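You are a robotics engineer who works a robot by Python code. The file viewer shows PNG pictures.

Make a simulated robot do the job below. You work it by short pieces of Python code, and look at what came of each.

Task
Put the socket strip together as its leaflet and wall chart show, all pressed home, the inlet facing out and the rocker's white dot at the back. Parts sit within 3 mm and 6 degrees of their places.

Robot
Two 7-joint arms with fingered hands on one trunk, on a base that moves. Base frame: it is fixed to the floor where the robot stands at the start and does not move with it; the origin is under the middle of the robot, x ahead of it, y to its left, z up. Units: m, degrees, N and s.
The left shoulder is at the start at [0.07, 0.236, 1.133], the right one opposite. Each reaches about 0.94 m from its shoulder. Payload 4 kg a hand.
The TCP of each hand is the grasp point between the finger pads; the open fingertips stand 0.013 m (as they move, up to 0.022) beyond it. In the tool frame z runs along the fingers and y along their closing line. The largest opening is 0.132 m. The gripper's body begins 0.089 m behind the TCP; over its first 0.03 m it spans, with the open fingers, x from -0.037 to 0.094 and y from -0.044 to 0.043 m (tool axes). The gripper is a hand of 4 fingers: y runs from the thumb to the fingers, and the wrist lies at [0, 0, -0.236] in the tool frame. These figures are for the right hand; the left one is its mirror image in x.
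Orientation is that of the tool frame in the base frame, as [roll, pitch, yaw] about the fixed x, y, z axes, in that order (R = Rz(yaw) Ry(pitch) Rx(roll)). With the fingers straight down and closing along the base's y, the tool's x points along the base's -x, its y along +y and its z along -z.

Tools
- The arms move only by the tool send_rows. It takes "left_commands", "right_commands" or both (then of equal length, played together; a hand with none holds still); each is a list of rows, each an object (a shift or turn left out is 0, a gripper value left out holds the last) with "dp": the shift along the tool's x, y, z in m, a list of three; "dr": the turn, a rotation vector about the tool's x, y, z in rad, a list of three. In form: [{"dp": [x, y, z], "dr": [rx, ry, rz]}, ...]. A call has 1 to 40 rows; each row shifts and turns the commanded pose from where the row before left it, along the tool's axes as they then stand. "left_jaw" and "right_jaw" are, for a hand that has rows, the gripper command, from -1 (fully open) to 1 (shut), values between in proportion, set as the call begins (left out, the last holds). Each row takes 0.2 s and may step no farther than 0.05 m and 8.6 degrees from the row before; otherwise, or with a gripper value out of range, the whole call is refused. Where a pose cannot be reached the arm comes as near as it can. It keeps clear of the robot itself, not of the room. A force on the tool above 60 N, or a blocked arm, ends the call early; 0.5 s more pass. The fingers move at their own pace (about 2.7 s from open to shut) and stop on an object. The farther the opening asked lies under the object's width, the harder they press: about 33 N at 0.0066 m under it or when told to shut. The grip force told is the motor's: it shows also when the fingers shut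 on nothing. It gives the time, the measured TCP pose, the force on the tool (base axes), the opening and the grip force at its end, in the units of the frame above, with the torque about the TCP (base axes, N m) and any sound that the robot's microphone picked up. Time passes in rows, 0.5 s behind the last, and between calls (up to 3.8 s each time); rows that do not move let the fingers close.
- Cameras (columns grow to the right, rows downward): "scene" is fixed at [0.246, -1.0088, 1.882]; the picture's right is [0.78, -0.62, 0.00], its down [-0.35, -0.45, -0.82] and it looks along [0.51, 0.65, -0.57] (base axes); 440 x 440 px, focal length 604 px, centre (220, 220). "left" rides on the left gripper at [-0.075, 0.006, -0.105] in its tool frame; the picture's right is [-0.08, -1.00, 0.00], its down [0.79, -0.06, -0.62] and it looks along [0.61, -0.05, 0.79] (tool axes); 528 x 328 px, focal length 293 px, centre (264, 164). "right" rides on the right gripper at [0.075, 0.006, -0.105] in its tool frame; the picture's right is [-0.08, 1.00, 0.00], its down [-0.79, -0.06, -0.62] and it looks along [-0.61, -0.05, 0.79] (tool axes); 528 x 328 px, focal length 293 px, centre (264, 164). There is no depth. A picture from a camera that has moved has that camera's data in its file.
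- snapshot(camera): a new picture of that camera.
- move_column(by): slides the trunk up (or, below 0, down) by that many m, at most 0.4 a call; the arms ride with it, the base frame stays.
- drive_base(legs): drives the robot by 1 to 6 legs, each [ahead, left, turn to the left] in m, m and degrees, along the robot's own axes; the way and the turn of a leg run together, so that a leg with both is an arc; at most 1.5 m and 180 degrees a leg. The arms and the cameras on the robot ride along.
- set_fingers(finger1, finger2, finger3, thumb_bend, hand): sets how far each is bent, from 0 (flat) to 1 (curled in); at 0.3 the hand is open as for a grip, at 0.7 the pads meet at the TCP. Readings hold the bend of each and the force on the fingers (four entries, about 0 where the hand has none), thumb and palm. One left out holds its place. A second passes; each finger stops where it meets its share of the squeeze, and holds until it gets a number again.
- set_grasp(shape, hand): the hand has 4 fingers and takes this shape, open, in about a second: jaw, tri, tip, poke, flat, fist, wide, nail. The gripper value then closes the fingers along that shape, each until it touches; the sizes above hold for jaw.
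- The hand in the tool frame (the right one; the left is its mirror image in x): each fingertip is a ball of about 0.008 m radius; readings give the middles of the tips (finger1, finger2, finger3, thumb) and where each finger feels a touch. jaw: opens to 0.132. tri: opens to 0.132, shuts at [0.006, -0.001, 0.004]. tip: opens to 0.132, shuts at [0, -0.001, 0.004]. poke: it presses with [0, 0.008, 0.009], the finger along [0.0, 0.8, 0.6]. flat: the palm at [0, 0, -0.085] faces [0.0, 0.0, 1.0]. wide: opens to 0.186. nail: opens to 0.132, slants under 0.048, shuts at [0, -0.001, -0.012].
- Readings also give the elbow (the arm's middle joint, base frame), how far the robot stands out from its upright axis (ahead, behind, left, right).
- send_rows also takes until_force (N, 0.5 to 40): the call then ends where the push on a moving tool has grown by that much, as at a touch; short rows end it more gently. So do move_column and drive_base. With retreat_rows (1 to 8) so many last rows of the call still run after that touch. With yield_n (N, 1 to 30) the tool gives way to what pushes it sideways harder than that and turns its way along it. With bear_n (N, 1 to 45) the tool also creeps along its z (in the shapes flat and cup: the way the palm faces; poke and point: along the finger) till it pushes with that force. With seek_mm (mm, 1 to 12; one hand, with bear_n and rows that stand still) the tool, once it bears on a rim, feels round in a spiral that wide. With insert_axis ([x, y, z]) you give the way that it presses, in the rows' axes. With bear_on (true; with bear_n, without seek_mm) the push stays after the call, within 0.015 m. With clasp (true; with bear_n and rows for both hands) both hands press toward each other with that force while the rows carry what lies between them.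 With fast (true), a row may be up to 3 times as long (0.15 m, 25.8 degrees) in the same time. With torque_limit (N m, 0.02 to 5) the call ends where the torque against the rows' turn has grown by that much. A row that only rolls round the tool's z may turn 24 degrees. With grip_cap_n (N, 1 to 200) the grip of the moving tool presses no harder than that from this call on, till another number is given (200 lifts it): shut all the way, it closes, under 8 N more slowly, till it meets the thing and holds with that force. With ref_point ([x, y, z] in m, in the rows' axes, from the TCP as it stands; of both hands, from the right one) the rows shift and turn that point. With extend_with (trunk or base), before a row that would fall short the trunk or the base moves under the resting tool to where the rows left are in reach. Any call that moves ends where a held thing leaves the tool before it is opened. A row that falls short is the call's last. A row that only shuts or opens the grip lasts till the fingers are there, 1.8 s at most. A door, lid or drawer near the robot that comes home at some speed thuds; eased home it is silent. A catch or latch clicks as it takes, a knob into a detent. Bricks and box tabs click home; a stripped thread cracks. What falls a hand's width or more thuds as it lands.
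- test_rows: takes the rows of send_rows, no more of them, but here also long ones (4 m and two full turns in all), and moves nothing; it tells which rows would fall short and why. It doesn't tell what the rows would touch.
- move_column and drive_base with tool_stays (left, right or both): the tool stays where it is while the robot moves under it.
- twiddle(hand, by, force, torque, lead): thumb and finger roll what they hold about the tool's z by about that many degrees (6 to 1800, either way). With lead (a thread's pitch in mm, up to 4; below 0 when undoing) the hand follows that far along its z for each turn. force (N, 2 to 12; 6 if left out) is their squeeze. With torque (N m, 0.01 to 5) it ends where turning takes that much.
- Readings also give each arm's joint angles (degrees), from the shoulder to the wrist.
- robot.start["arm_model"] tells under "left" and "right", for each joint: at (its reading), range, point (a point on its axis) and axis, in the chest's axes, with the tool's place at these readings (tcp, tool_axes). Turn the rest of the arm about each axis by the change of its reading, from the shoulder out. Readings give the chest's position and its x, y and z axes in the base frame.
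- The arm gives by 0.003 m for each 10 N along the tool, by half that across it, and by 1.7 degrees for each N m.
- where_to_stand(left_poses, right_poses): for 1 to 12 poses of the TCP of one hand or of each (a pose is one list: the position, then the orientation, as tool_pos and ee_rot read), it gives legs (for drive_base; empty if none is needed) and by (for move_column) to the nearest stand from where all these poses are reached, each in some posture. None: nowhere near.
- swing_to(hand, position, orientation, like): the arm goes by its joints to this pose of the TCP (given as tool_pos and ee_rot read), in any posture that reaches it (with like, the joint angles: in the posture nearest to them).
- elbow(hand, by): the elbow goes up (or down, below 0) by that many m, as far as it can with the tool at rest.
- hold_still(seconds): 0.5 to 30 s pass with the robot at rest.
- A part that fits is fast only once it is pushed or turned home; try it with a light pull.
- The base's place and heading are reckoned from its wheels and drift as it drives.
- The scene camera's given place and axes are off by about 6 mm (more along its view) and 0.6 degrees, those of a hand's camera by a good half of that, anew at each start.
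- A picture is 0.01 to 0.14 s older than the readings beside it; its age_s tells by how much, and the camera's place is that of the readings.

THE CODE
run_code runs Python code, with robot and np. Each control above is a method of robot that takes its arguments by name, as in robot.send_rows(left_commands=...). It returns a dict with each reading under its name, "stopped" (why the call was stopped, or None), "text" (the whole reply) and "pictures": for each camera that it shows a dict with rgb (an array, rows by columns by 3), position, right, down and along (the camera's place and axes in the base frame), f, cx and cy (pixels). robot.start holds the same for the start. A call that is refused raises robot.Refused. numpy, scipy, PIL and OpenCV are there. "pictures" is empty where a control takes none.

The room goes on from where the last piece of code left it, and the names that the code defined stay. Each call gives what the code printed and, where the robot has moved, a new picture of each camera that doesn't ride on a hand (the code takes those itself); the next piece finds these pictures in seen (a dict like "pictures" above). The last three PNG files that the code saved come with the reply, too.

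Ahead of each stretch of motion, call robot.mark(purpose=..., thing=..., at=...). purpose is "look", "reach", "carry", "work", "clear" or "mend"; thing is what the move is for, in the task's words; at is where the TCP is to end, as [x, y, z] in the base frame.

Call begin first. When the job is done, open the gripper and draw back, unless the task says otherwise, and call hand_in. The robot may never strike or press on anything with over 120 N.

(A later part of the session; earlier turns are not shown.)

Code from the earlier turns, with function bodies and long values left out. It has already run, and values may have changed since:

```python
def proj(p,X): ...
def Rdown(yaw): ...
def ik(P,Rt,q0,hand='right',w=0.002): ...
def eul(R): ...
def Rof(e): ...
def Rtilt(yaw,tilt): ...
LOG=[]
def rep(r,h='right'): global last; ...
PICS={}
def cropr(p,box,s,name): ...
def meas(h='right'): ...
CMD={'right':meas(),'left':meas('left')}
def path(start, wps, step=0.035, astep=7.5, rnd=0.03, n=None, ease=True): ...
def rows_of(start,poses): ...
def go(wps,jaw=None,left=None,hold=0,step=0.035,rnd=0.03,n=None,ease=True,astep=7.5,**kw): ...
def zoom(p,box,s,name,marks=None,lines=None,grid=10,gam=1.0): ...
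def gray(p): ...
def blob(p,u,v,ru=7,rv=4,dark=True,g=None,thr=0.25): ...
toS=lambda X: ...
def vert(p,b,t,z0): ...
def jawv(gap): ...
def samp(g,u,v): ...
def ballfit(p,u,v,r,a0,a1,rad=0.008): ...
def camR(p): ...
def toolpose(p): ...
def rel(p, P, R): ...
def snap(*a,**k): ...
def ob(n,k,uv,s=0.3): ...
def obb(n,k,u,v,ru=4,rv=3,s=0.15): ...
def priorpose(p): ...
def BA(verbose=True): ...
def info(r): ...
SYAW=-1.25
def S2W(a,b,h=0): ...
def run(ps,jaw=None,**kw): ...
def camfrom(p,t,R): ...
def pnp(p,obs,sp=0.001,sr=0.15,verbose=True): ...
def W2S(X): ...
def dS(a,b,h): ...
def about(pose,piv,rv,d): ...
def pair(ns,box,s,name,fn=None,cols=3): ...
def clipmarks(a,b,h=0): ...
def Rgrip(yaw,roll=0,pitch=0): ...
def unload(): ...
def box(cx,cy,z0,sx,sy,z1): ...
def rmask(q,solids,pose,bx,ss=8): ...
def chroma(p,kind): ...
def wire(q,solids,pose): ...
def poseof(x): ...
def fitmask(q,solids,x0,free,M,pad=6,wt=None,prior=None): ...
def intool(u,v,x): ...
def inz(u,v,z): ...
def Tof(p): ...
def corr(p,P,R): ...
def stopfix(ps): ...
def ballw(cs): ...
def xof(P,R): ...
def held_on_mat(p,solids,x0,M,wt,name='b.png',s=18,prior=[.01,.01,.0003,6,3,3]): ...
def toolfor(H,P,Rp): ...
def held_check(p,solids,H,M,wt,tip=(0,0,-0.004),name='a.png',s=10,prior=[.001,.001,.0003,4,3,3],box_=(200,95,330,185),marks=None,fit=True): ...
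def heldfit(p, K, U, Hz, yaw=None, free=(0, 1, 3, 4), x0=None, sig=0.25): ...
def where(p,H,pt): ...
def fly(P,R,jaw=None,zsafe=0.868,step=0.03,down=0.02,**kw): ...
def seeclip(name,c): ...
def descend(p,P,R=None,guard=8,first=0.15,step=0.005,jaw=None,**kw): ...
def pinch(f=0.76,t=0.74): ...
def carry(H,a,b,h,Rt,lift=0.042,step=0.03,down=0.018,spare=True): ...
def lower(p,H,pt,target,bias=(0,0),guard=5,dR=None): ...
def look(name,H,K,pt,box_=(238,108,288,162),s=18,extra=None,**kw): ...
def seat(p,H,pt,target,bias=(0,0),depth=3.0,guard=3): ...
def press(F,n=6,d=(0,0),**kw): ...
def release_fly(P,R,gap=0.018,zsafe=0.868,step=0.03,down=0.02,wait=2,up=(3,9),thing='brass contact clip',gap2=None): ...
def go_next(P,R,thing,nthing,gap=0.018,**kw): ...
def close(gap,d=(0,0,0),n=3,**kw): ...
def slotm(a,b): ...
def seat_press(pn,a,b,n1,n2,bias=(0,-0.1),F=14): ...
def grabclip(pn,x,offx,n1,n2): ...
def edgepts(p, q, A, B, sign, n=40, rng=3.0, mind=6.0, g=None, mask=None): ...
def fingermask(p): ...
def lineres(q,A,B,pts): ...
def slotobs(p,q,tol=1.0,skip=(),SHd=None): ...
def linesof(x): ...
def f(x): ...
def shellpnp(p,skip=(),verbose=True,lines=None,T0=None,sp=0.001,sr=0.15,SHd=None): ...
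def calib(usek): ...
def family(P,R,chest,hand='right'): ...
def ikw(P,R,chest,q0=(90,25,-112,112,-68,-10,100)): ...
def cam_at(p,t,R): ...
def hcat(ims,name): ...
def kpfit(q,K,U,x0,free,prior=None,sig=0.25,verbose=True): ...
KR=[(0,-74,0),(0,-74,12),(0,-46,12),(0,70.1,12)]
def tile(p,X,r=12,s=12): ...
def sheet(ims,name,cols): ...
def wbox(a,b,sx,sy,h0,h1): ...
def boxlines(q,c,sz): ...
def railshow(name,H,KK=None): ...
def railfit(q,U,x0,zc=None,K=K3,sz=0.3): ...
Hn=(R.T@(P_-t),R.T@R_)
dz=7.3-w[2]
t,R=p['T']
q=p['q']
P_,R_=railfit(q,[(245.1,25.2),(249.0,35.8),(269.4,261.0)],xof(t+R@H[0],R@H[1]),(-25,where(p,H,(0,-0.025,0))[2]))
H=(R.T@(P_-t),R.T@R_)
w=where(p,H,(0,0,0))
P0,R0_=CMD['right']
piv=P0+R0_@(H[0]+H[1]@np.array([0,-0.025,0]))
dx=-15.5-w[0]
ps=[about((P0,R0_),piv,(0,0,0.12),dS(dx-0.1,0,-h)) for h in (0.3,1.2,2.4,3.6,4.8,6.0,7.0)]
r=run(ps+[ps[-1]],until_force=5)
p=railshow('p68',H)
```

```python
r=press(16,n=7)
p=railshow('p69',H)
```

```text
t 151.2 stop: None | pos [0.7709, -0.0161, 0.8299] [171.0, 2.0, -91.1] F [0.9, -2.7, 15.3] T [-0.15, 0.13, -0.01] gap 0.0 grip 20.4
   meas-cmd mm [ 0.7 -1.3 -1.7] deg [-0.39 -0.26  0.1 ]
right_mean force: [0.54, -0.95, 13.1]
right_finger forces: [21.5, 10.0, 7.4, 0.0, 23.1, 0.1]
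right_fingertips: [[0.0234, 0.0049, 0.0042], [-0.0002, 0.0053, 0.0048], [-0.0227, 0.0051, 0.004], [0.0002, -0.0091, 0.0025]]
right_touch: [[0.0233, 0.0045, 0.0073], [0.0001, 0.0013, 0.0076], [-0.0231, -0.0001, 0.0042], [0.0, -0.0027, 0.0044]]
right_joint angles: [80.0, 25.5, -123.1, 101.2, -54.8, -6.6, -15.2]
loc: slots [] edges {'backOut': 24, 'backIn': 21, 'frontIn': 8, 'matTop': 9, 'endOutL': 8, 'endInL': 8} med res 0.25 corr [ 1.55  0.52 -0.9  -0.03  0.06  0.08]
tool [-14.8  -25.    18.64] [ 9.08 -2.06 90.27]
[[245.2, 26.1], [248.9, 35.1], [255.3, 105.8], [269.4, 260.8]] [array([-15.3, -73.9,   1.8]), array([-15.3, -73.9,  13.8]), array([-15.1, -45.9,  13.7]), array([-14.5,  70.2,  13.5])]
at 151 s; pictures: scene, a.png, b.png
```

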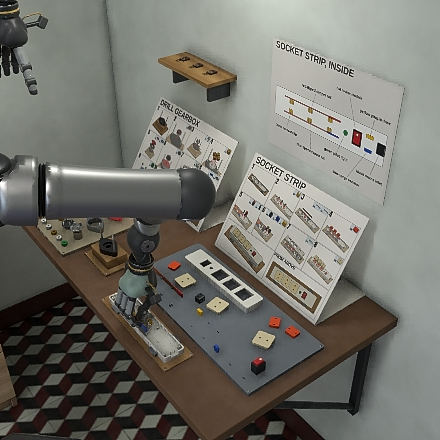

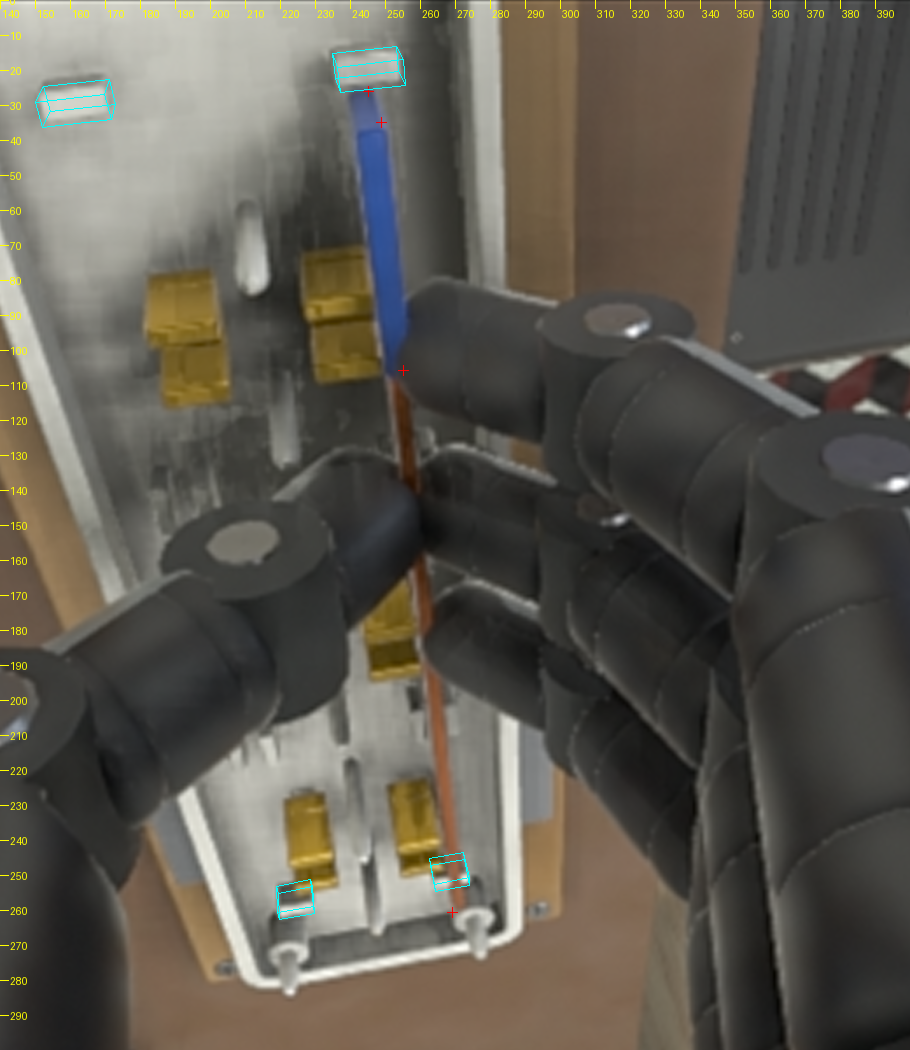

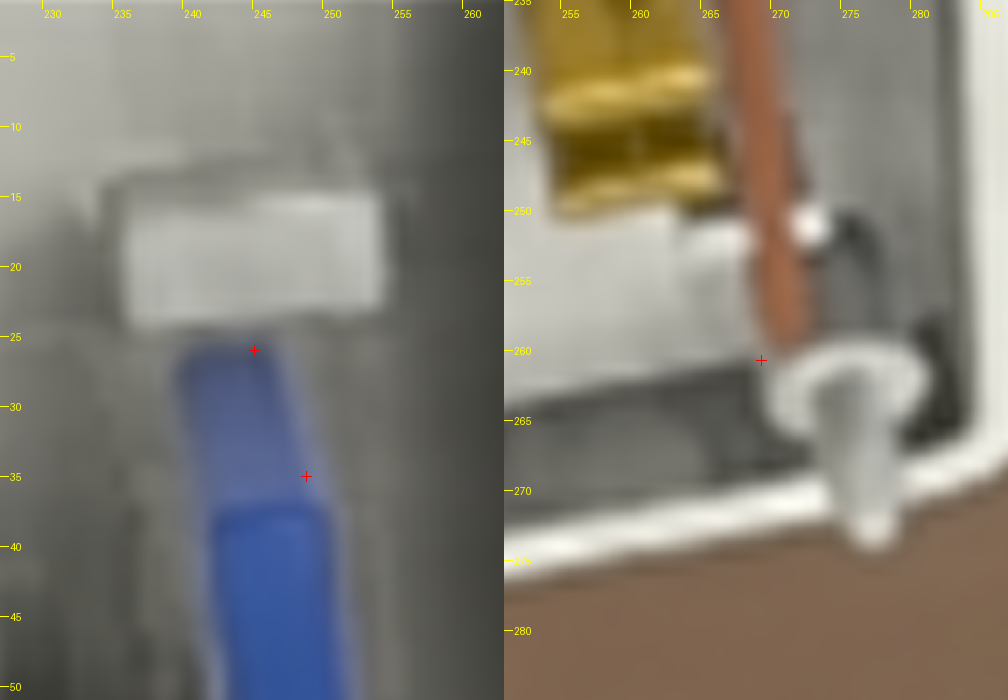

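```python
t,R=p['T']
P0,R0_=CMD['right'];m=meas()[0]
Pu=np.array([P0[0],P0[1],m[2]])
robot.mark(purpose='work',thing='blue-tipped rail',at=[float(v) for v in S2W(-25,-12,27)])
ps=[(Pu+[0,0,-0.001],R0_),(Pu+[0,0,0.0012],R0_),(Pu+[0,0,0.005],R0_),(Pu+[0,0,0.011],R0_)]
r=run(ps,jaw=jawv(0.007));info(r)
th=W2S(t+R@np.array([0,-0.0096,0.0035]));print('thumb ball at last picture',th)
p=railshow('p70',H)
```

```text
t 152.6 stop: None | pos [0.7699, -0.0143, 0.8392] [171.0, 2.3, -91.1] F [-0.9, -0.1, 0.0] T [0.01, 0.02, 0.0] gap 0.0068 grip 0.0
   meas-cmd mm [-0.3  0.5 -1.7] deg [-0.09 -0.27  0.1 ]
right_finger forces: [0.0, 0.0, 0.0, 0.1, 0.0, 0.1]
right_fingertips: [[0.0235, 0.0105, 0.0047], [0.0002, 0.0113, 0.0049], [-0.023, 0.0106, 0.0067], [0.0005, -0.013, 0.0035]]
right_joint angles: [80.9, 26.3, -122.6, 103.0, -55.5, -6.6, -14.4]
thumb ball at last picture [ -5.8763 -24.7842  13.6718]
loc: slots [] edges {'backOut': 23, 'backIn': 20, 'frontIn': 8, 'matTop': 12, 'endOutL': 7, 'endInL': 8} med res 0.24 corr [ 1.08  0.18 -0.66 -0.07  0.05  0.09]
tool [-15.74 -24.77  27.96] [ 9.04 -2.23 90.3 ]
[[245.2, 26.1], [248.9, 35.1], [255.3, 105.8], [269.4, 260.8]] [array([-16.2, -73.6,  11. ]), array([-16.2, -73.6,  23. ]), array([-16.1, -45.6,  23. ]), array([-15.4,  70.4,  23.1])]
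at 153 s; pictures: scene, a.png, b.png
```

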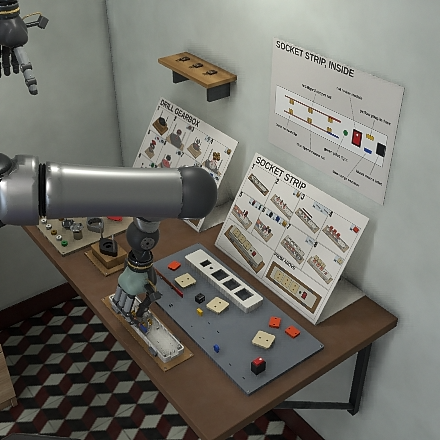

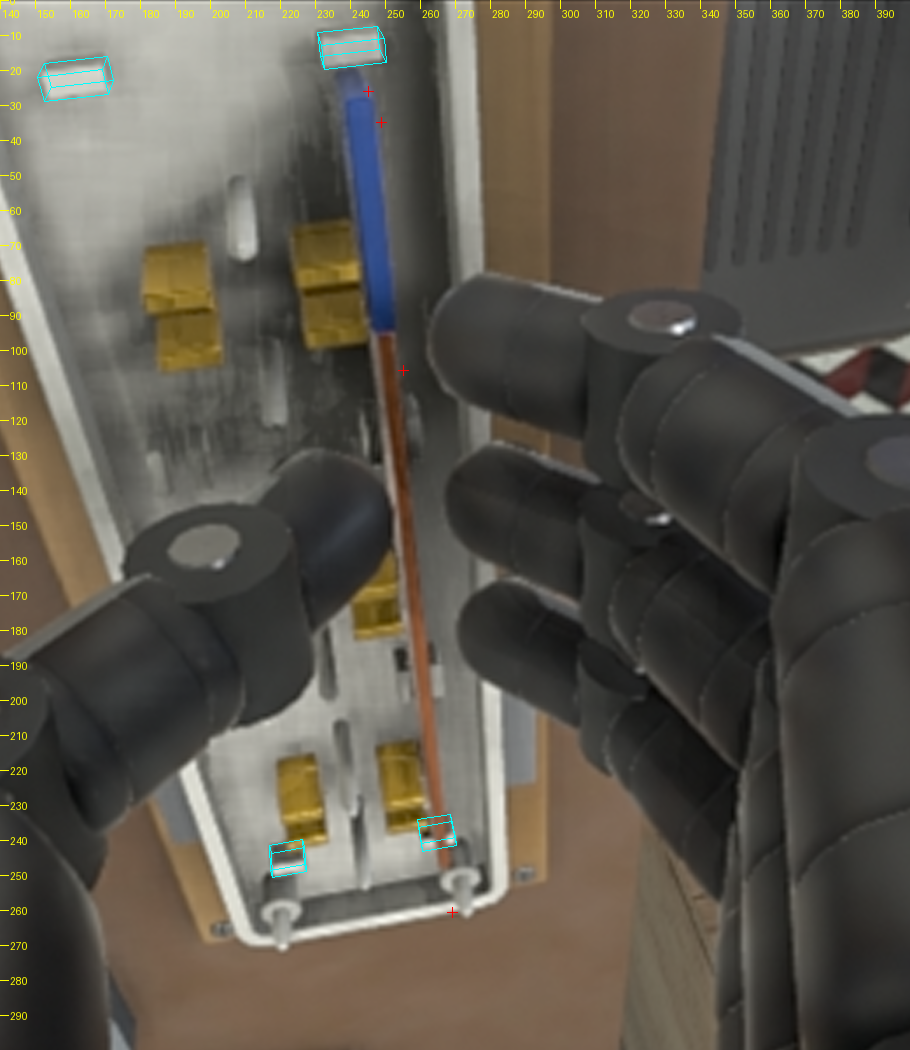

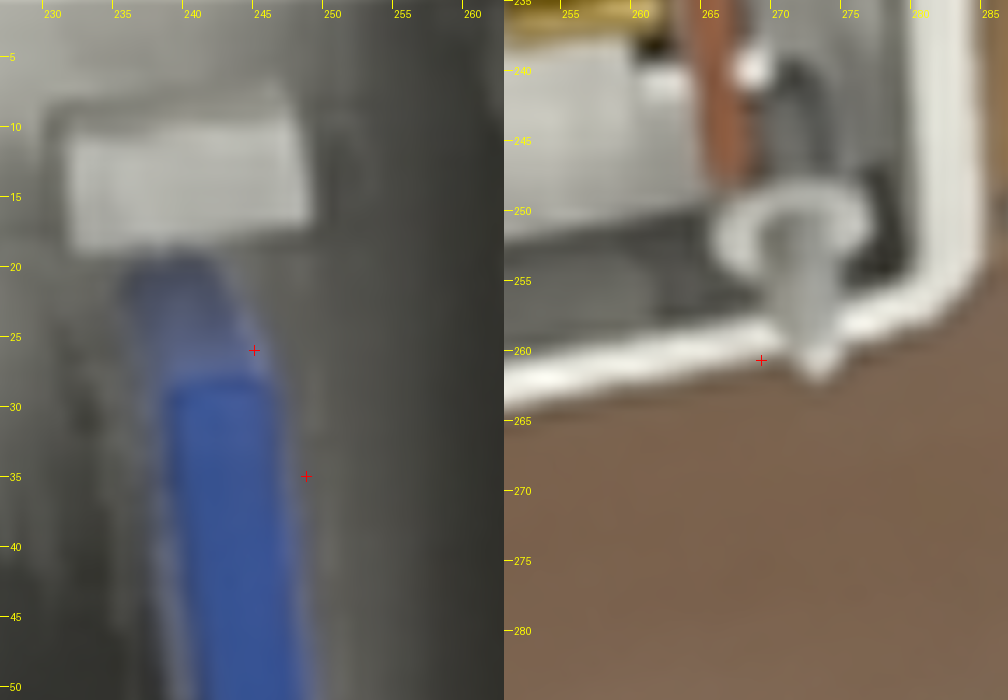

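```python
t,R=p['T'];q=p['q']
P_,R_=railfit(q,[(238.8,18.8),(242.4,28),(248.5,95.2),(267.2,248.5)],np.r_[S2W(-15.5,0,2),0,0,SYAW],None,K=KR)
THB=np.array([0.0002,-0.0096,0.0035])
th=W2S(t+R@THB);print(th)
P0,R0_=CMD['right'];d=np.array([-16.0,-12,14+9.8+2.0])-th;print(d)
ps=[(P0+dS(0.1*d[0],0.1*d[1],d[2]+1),R0_),(P0+dS(0.45*d[0],0.45*d[1],d[2]+2),R0_),(P0+dS(0.85*d[0],0.85*d[1],d[2]+1.5),R0_),(P0+dS(*d),R0_)]
r=run(ps,jaw=1,until_force=5);info(r)
if r['stopped']: stopfix(ps)
p=snap('p71',show=False);q=shellpnp(p);t,R=p['T'];print('thumb',W2S(t+R@np.array(last['right_fingertips'][3])))
zoom(p,(140,0,400,300),3.5,'a.png',gam=.8,marks=[proj(q,t+R@THB)])
```

```text
ang [-0.19  0.29  0.31] res [ 0.1  0.5 -0.7 -0.6  1.   0.3 -0.3 -0.1]
   (0, -74, 0) [-14.66 -74.17   2.1 ]
   (0, -50, 0) [-14.79 -50.17   2.01]
   (0, -25, 0) [-14.93 -25.17   1.93]
   (0, 25, 0) [-15.21  24.83   1.76]
   (0, 70, 0) [-15.45  69.83   1.61]
   (0, -25, 12) [-14.87 -25.13  13.93]
[ -6.8114 -24.7263  22.9899]
[-9.1886 12.7263  2.8101]
t 153.8 stop: None | pos [0.7604, -0.0007, 0.8423] [171.0, 2.3, -91.1] F [-0.2, 0.9, -0.6] T [-0.05, -0.02, -0.02] gap 0.0001 grip 20.2
   meas-cmd mm [-0.9  1.2 -1.4] deg [-0.09 -0.27  0.1 ]
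right_finger forces: [0.0, 0.0, 0.0, 0.0, 0.0, 0.1]
right_fingertips: [[0.0233, -0.0058, 0.0], [-0.0003, 0.0087, 0.0056], [-0.023, -0.0066, -0.0002], [-0.0003, -0.0017, 0.0011]]
right_joint angles: [80.6, 24.9, -121.9, 104.3, -56.3, -7.6, -12.0]
loc: slots [] edges {'backOut': 16, 'backIn': 17, 'matTop': 12, 'endOutL': 8, 'endInL': 8} med res 0.24 corr [ 0.79 -0.38 -1.23 -0.08  0.05  0.09]
thumb [-24.1614 -11.61    29.4208]
at 154 s; pictures: scene, a.png
```

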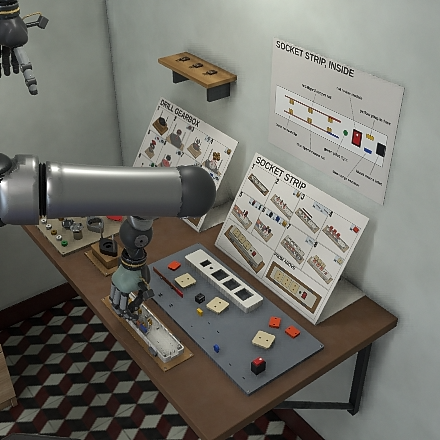

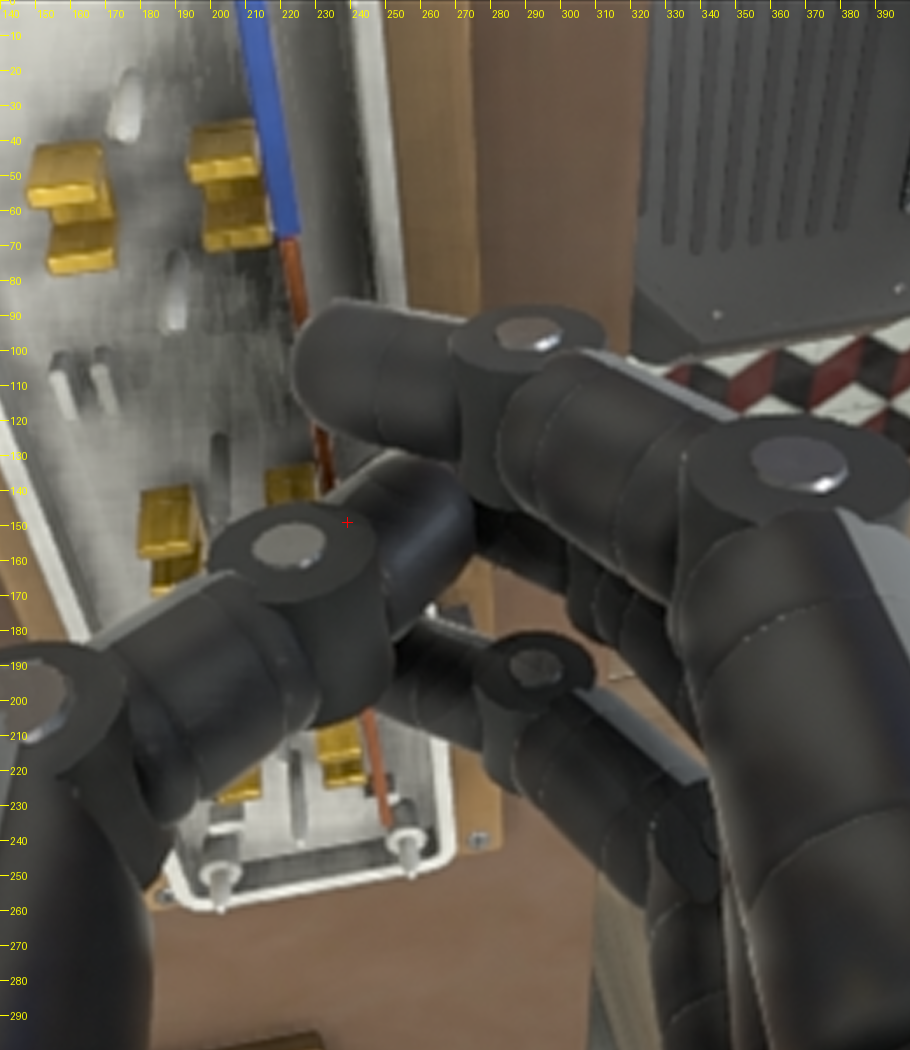

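```python
th=W2S(t+R@np.array(last['right_fingertips'][3]))
P0,R0_=CMD['right'];d=np.array([-16.3,-13,14+9.5+1.0])-th;print(d)
ps=[(P0+dS(0.5*d[0],0.5*d[1],0.1*d[2]),R0_),(P0+dS(0.92*d[0],0.92*d[1],0.45*d[2]),R0_),(P0+dS(*d),R0_)]
r=run(ps,until_force=4);info(r)
if r['stopped']: stopfix(ps)
p=snap('p72',show=False);q=shellpnp(p);t,R=p['T'];print('thumb',W2S(t+R@np.array(last['right_fingertips'][3])))
zoom(p,(140,0,400,300),3.5,'a.png',gam=.8,marks=[proj(q,t+R@np.array(last['right_fingertips'][3]))])
```

```text
[ 7.8614 -1.39   -4.9208]
t 154.9 stop: None | pos [0.7694, -0.0028, 0.8388] [171.0, 2.3, -91.1] F [-0.2, -0.1, 1.5] T [-0.02, 0.04, -0.02] gap 0.0001 grip 20.2
   meas-cmd mm [0.3 0.7 0. ] deg [-0.09 -0.27  0.1 ]
right_finger forces: [0.0, 0.1, 0.0, 0.0, 0.0, 0.0]
right_fingertips: [[0.0228, -0.0051, 0.0008], [0.0002, 0.0102, 0.0069], [-0.0222, -0.0048, 0.0019], [-0.0003, -0.0017, 0.0011]]
right_joint angles: [80.3, 24.6, -121.9, 102.3, -56.0, -6.7, -13.5]
loc: slots [] edges {'backOut': 20, 'backIn': 17, 'matTop': 12, 'endOutL': 8, 'endInL': 8} med res 0.24 corr [ 0.61 -0.44 -1.72 -0.08  0.04  0.15]
thumb [-16.001  -12.6916  25.0843]
at 155 s; pictures: scene, a.png
```

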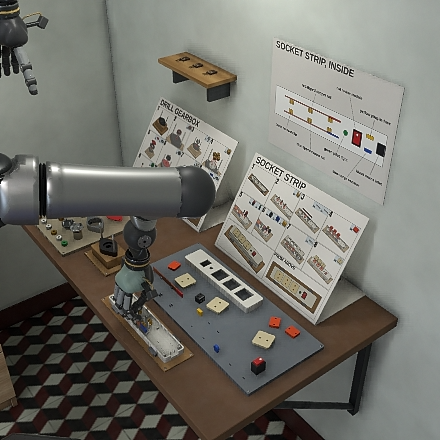

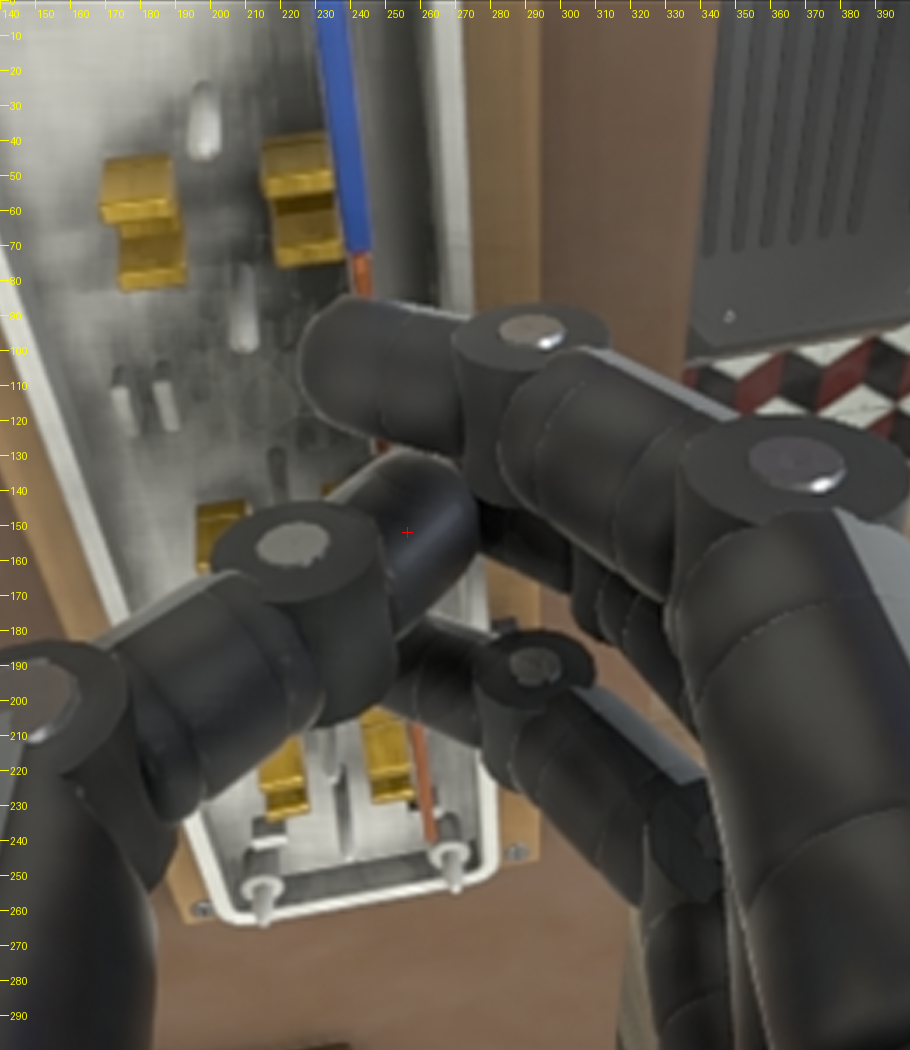

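```python
def pressv(F,n=8,**kw):
    ax=[float(v) for v in CMD['right'][1].T@np.array([0,0,-1.])]
    try: return press(F,n,insert_axis=ax,**kw)
    except robot.Refused as e:
        print('refused',e);return press(F,n,**kw)
r=pressv(22,8)
p=snap('p73',show=False);q=shellpnp(p);t,R=p['T'];print('thumb',W2S(t+R@np.array(last['right_fingertips'][3])))
zoom(p,(140,0,400,300),3.5,'a.png',gam=.8,marks=[proj(q,S2W(-15.5,-46,12)),proj(q,S2W(-15.5,70.1,12))])
```

```text
t 157.2 stop: None | pos [0.7697, -0.0029, 0.8335] [171.2, 2.2, -91.0] F [0.7, -1.0, 21.6] T [-0.06, 0.06, 0.02] gap 0.0001 grip 19.9
   meas-cmd mm [ 0.6  0.6 -5.3] deg [-0.19 -0.46  0.19]
right_mean force: [-0.93, -0.91, 16.88]
right_finger forces: [4.7, 0.0, 3.6, 0.0, 16.7, 0.0]
right_fingertips: [[0.0235, -0.0071, -0.0008], [0.0008, 0.0129, 0.0066], [-0.023, -0.0056, 0.0], [-0.0006, 0.0028, -0.0012]]
right_touch: [[0.0274, -0.0029, 0.0063], -, [-0.0229, -0.0037, 0.0074], [0.0007, 0.0038, 0.0061]]
right_joint angles: [79.6, 24.2, -122.0, 101.0, -55.6, -6.7, -14.2]
loc: slots [] edges {'backOut': 18, 'backIn': 17, 'matTop': 11, 'endOutL': 8, 'endInL': 8} med res 0.24 corr [ 1.37  0.26 -1.7  -0.01  0.12  0.1 ]
thumb [-17.985  -11.5809  23.2076]
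at 157 s; pictures: scene, a.png
```

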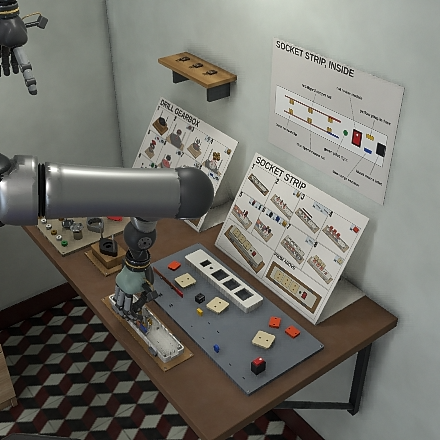

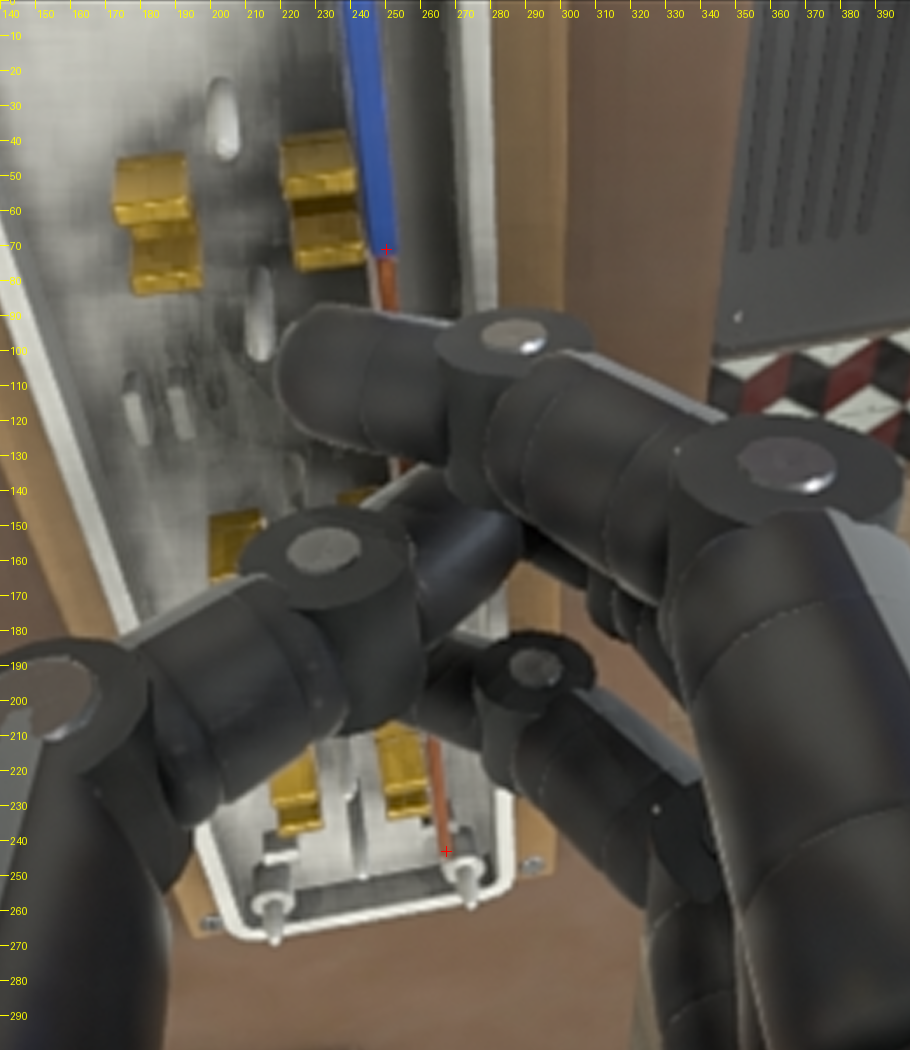

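```python
print([ (l['time_s'],[x for x in l['text'].split('\n') if 'heard' in x]) for l in LOG if 'heard' in l['text']])
cands=[]
for k,pp in PICS.items():
    if 'q' in pp:
        q=pp['q']
        for c in [(15.5,25,3),(15.5,-25,3),(-15.5,25,3),(-15.5,-25,3)]:
            X=S2W(*c);u,v=proj(q,X)
            if 15<u<513 and 15<v<313 and not fingermask(pp)[int(v),int(u)]:
                cands.append((np.linalg.norm(X-q['position']),k,c,round(u),round(v),W2S(q['position']).round()))
cands.sort(key=lambda a:a[0])
for c in cands[:30]: print(c)
```

```text
[(42.9, ['heard: snap']), (62.3, ['heard: snap']), (79.0, ['heard: snap']), (95.0, ['heard: snap']), (111.5, ['heard: snap']), (128.5, ['heard: snap'])]
(np.float64(0.1297047860110434), 'p45', (-15.5, -25, 3), 197, 90, array([-65.,  -1., 120.]))
(np.float64(0.13003116303340212), 'p45', (-15.5, 25, 3), 315, 78, array([-65.,  -1., 120.]))
(np.float64(0.13024255281138963), 'p28', (-15.5, -25, 3), 315, 79, array([-64., -48., 121.]))
(np.float64(0.13084249918828897), 'p57', (-15.5, 25, 3), 196, 95, array([-66.,  54., 120.]))
(np.float64(0.13264235858461487), 'p24', (-15.5, -25, 3), 310, 70, array([-62., -47., 125.]))
(np.float64(0.1328529617240586), 'p27', (-15.5, -25, 3), 313, 77, array([-65., -48., 124.]))
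(np.float64(0.13419943386768426), 'p26', (-15.5, -25, 3), 312, 75, array([-64., -48., 126.]))
(np.float64(0.13425485068838539), 'p25', (-15.5, -25, 3), 311, 76, array([-65., -47., 126.]))
(np.float64(0.13508278149975775), 'p44', (-15.5, -25, 3), 198, 86, array([-65.,  -1., 126.]))
(np.float64(0.13536694095262547), 'p44', (-15.5, 25, 3), 312, 74, array([-65.,  -1., 126.]))
(np.float64(0.13604669622674745), 'p23', (-15.5, -25, 3), 314, 70, array([-63., -49., 128.]))
(np.float64(0.13666162906236987), 'p43', (-15.5, -25, 3), 201, 85, array([-65.,  -2., 128.]))
(np.float64(0.13669725544479602), 'p56', (-15.5, 25, 3), 197, 87, array([-66.,  55., 127.]))
(np.float64(0.13742615129510022), 'p43', (-15.5, 25, 3), 313, 73, array([-65.,  -2., 128.]))
(np.float64(0.13794401570316514), 'p13', (-15.5, -25, 3), 310, 121, array([-89., -41., 118.]))
(np.float64(0.13881028994314068), 'p14', (-15.5, -25, 3), 311, 120, array([-90., -42., 119.]))
(np.float64(0.1390332773979009), 'p15', (-15.5, -25, 3), 311, 120, array([-90., -42., 119.]))
(np.float64(0.13924330661642484), 'p12', (-15.5, -25, 3), 310, 119, array([-89., -41., 120.]))
(np.float64(0.13952994432011062), 'p37', (-15.5, 25, 3), 316, 124, array([-86.,   2., 121.]))
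(np.float64(0.13991319444936326), 'p51', (-15.5, 25, 3), 205, 137, array([-87.,  55., 119.]))
(np.float64(0.1404093500956277), 'p37', (-15.5, -25, 3), 209, 133, array([-86.,   2., 121.]))
(np.float64(0.14085682406205496), 'p73', (15.5, -25, 3), 186, 116, array([ -6., -92., 125.]))
(np.float64(0.14263463684542052), 'p29', (-15.5, -25, 3), 310, 68, array([-64., -49., 135.]))
(np.float64(0.14289241977226072), 'p36', (-15.5, 25, 3), 315, 119, array([-86.,   2., 125.]))
(np.float64(0.1435940760592714), 'p36', (-15.5, -25, 3), 211, 128, array([-86.,   2., 125.]))
(np.float64(0.1441699801116785), 'p11', (-15.5, -25, 3), 308, 113, array([-89., -42., 126.]))
(np.float64(0.1449442092404049), 'p69', (15.5, -25, 3), 193, 143, array([  -5., -105.,  122.]))
(np.float64(0.14518460336249003), 'p35', (-15.5, 25, 3), 312, 117, array([-86.,   3., 128.]))
(np.float64(0.1452920235295672), 'p50', (-15.5, 25, 3), 210, 130, array([-88.,  53., 126.]))
(np.float64(0.1458031951337798), 'p72', (15.5, -25, 3), 182, 114, array([ -8., -93., 130.]))
at 157 s; pictures: none, as the robot has not moved
```

```python
ims=[]
for k,c in [('p45',(-15.5,-25,3)),('p13',(-15.5,-25,3)),('p73',(15.5,-25,3)),('p70',(15.5,-25,3))]:
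    pp=PICS[k];u,v=proj(pp['q'],S2W(*c));ims.append(zoom(pp,(int(u)-20,int(v)-22,int(u)+20,int(v)+22),10,None,gam=1.3,grid=0))
hcat(ims,'a.png')
# sleeve end + far end in the pictures since the release
ims=[]
for k in ['p70','p71','p72','p73']:
    pp=PICS[k];mk=[proj(pp['q'],S2W(-15.2,-46,h)) for h in (12,14)];u,v=mk[0]
    ims.append(zoom(pp,(int(u)-14,int(v)-14,int(u)+14,int(v)+14),14,None,gam=.8,grid=5,marks=mk))
hcat(ims,'b.png')
ims=[]
for k in ['p70','p71','p72','p73']:
    pp=PICS[k];mk=[proj(pp['q'],S2W(-15.5,70.1,h)) for h in (12,14)];u,v=mk[0]
    ims.append(zoom(pp,(int(u)-14,int(v)-14,int(u)+14,int(v)+14),14,None,gam=.8,grid=5,marks=mk))
hcat(ims,'c.png')
```

```text
at 157 s; pictures: a.png, b.png, c.png
```

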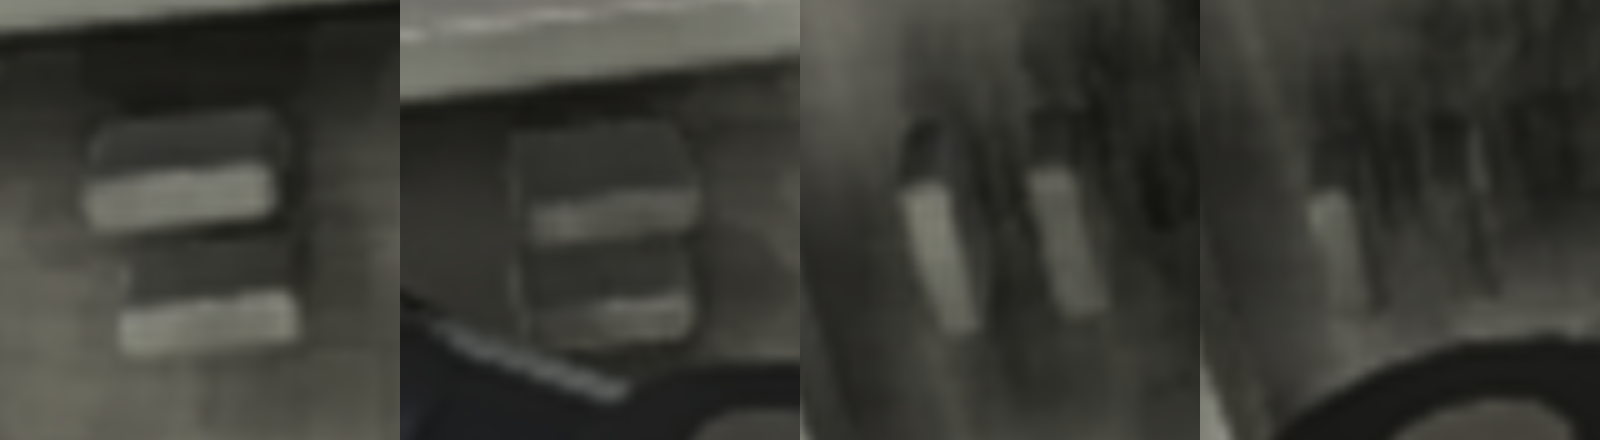

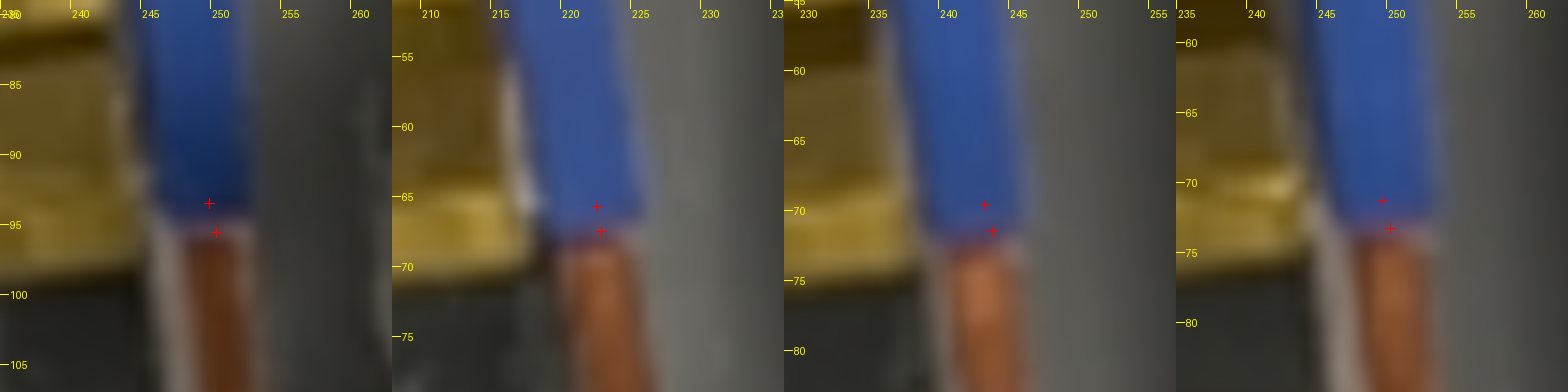

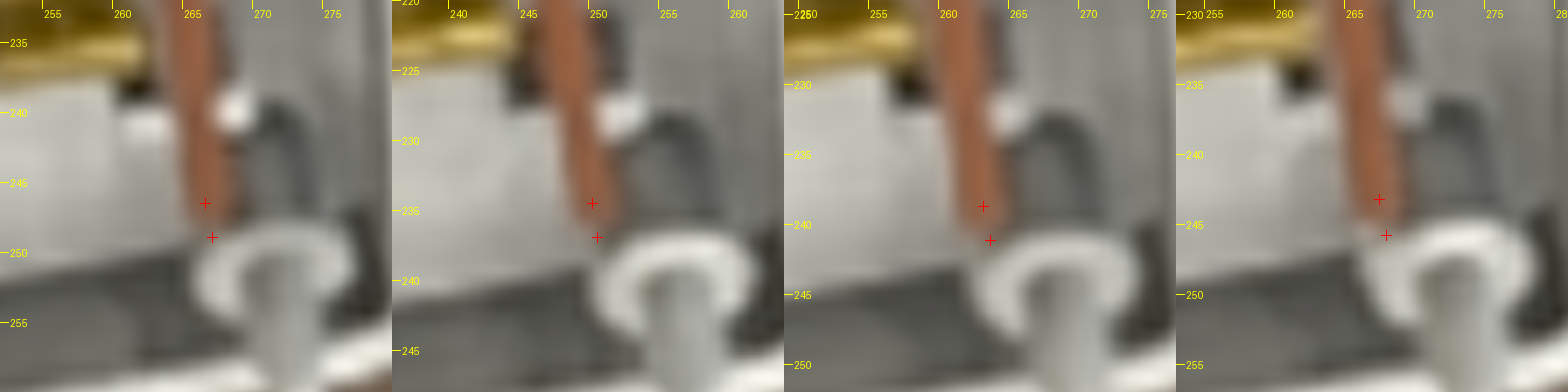

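```python
cands=[]
for k,pp in PICS.items():
    if 'tp' not in pp or pp['rgb'].shape[1]!=528: continue
    q=pp['q'] if 'q' in pp else cam_at(pp,*priorpose(pp))
    for nm,c in [('blue',(87.1,-73,6)),('red',(128.9,-18,6))]:
        X=S2W(*c);u,v=proj(q,X)
        if (X-q['position'])@q['along']>0 and 15<u<513 and 15<v<313 and not fingermask(pp)[int(v),int(u)]:
            cands.append((round(float(np.linalg.norm(X-q['position'])),3),k,nm,round(u),round(v),'q' in pp,W2S(q['position']).round()))
cands.sort(key=lambda a:a[0])
for c in cands[:45]: print(c)
```

```text
(0.132, 'p62', 'blue', 249, 21, True, array([  85., -100.,  135.]))
(0.134, 'p20', 'blue', 415, 27, True, array([  56., -133.,  121.]))
(0.136, 'p19', 'blue', 420, 29, True, array([  55., -136.,  122.]))
(0.14, 'p5', 'blue', 362, 133, True, array([  14., -111.,  119.]))
(0.141, 'p7', 'blue', 355, 135, False, array([  12., -108.,  120.]))
(0.142, 'p8', 'blue', 356, 136, True, array([  12., -109.,  120.]))
(0.158, 'p41', 'blue', 507, 20, True, array([  54., -169.,  127.]))
(0.159, 'p62', 'red', 181, 143, True, array([  85., -100.,  135.]))
(0.164, 'p4', 'blue', 359, 100, True, array([  16., -117.,  148.]))
(0.164, 'p38', 'blue', 487, 20, True, array([  53., -168.,  136.]))
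(0.165, 'p32', 'blue', 469, 123, True, array([  12., -165.,  121.]))
(0.166, 'p31', 'blue', 468, 123, True, array([  12., -166.,  121.]))
(0.17, 'p59', 'red', 184, 137, True, array([  85., -103.,  147.]))
(0.178, 'p20', 'red', 513, 113, True, array([  56., -133.,  121.]))
(0.18, 'p30', 'blue', 444, 108, True, array([  10., -166.,  140.]))
(0.192, 'p18', 'red', 490, 93, True, array([  57., -135.,  140.]))
(0.192, 'p28', 'blue', 236, 245, True, array([-64., -48., 121.]))
(0.193, 'p24', 'blue', 233, 238, True, array([-62., -47., 125.]))
(0.194, 'p27', 'blue', 235, 242, True, array([-65., -48., 124.]))
(0.195, 'p23', 'blue', 237, 235, True, array([-63., -49., 128.]))
(0.195, 'p25', 'blue', 234, 240, True, array([-65., -47., 126.]))
(0.195, 'p26', 'blue', 235, 240, True, array([-64., -48., 126.]))
(0.2, 'p29', 'blue', 237, 229, True, array([-64., -49., 135.]))
(0.206, 'p4', 'red', 444, 158, True, array([  16., -117.,  148.]))
(0.211, 'p21', 'blue', 239, 214, True, array([-66., -50., 149.]))
(0.211, 'p22', 'blue', 239, 214, True, array([-66., -50., 149.]))
(0.212, 'p12', 'blue', 243, 257, True, array([-89., -41., 120.]))
(0.212, 'p13', 'blue', 243, 259, True, array([-89., -41., 118.]))
(0.212, 'p14', 'blue', 244, 258, True, array([-90., -42., 119.]))
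(0.212, 'p15', 'blue', 244, 258, True, array([-90., -42., 119.]))
(0.216, 'p10', 'blue', 240, 250, True, array([-85., -42., 132.]))
(0.216, 'p11', 'blue', 243, 250, True, array([-89., -42., 126.]))
(0.216, 'p17', 'blue', 237, 251, True, array([-86., -41., 131.]))
(0.217, 'p16', 'blue', 243, 247, True, array([-86., -43., 135.]))
(0.225, 'p9', 'blue', 239, 233, True, array([-85., -40., 147.]))
(0.226, 'p45', 'red', 250, 280, True, array([-65.,  -1., 120.]))
(0.227, 'p24', 'red', 317, 268, True, array([-62., -47., 125.]))
(0.227, 'p28', 'red', 320, 275, True, array([-64., -48., 121.]))
(0.229, 'p26', 'red', 319, 269, True, array([-64., -48., 126.]))
(0.229, 'p27', 'red', 319, 271, True, array([-65., -48., 124.]))
(0.229, 'p44', 'red', 250, 275, True, array([-65.,  -1., 126.]))
(0.229, 'p57', 'blue', 80, 260, True, array([-66.,  54., 120.]))
(0.23, 'p23', 'red', 320, 265, True, array([-63., -49., 128.]))
(0.23, 'p25', 'red', 317, 270, True, array([-65., -47., 126.]))
(0.23, 'p43', 'red', 251, 272, True, array([-65.,  -2., 128.]))
at 157 s; pictures: none, as the robot has not moved
```

```python
ims=[]
for k in ['p5','p32','p28']:
    pp=PICS[k];q=pp['q'];u,v=proj(q,S2W(87.1,-60,6))
    mk=[proj(q,S2W(85.6,y,h)) for y in (-72.7,-44.7) for h in (-0.3,11.7,13.7)]
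    ims.append(zoom(pp,(int(u)-42,int(v)-26,int(u)+42,int(v)+26),9,None,gam=.8,grid=10,marks=mk))
hcat(ims[:2],'a.png');ims[2].save('b.png')
pp=PICS['p5'];zoom(pp,(300,80,528,260),6,'c.png',gam=.8)
```

```text
at 157 s; pictures: a.png, b.png, c.png
```

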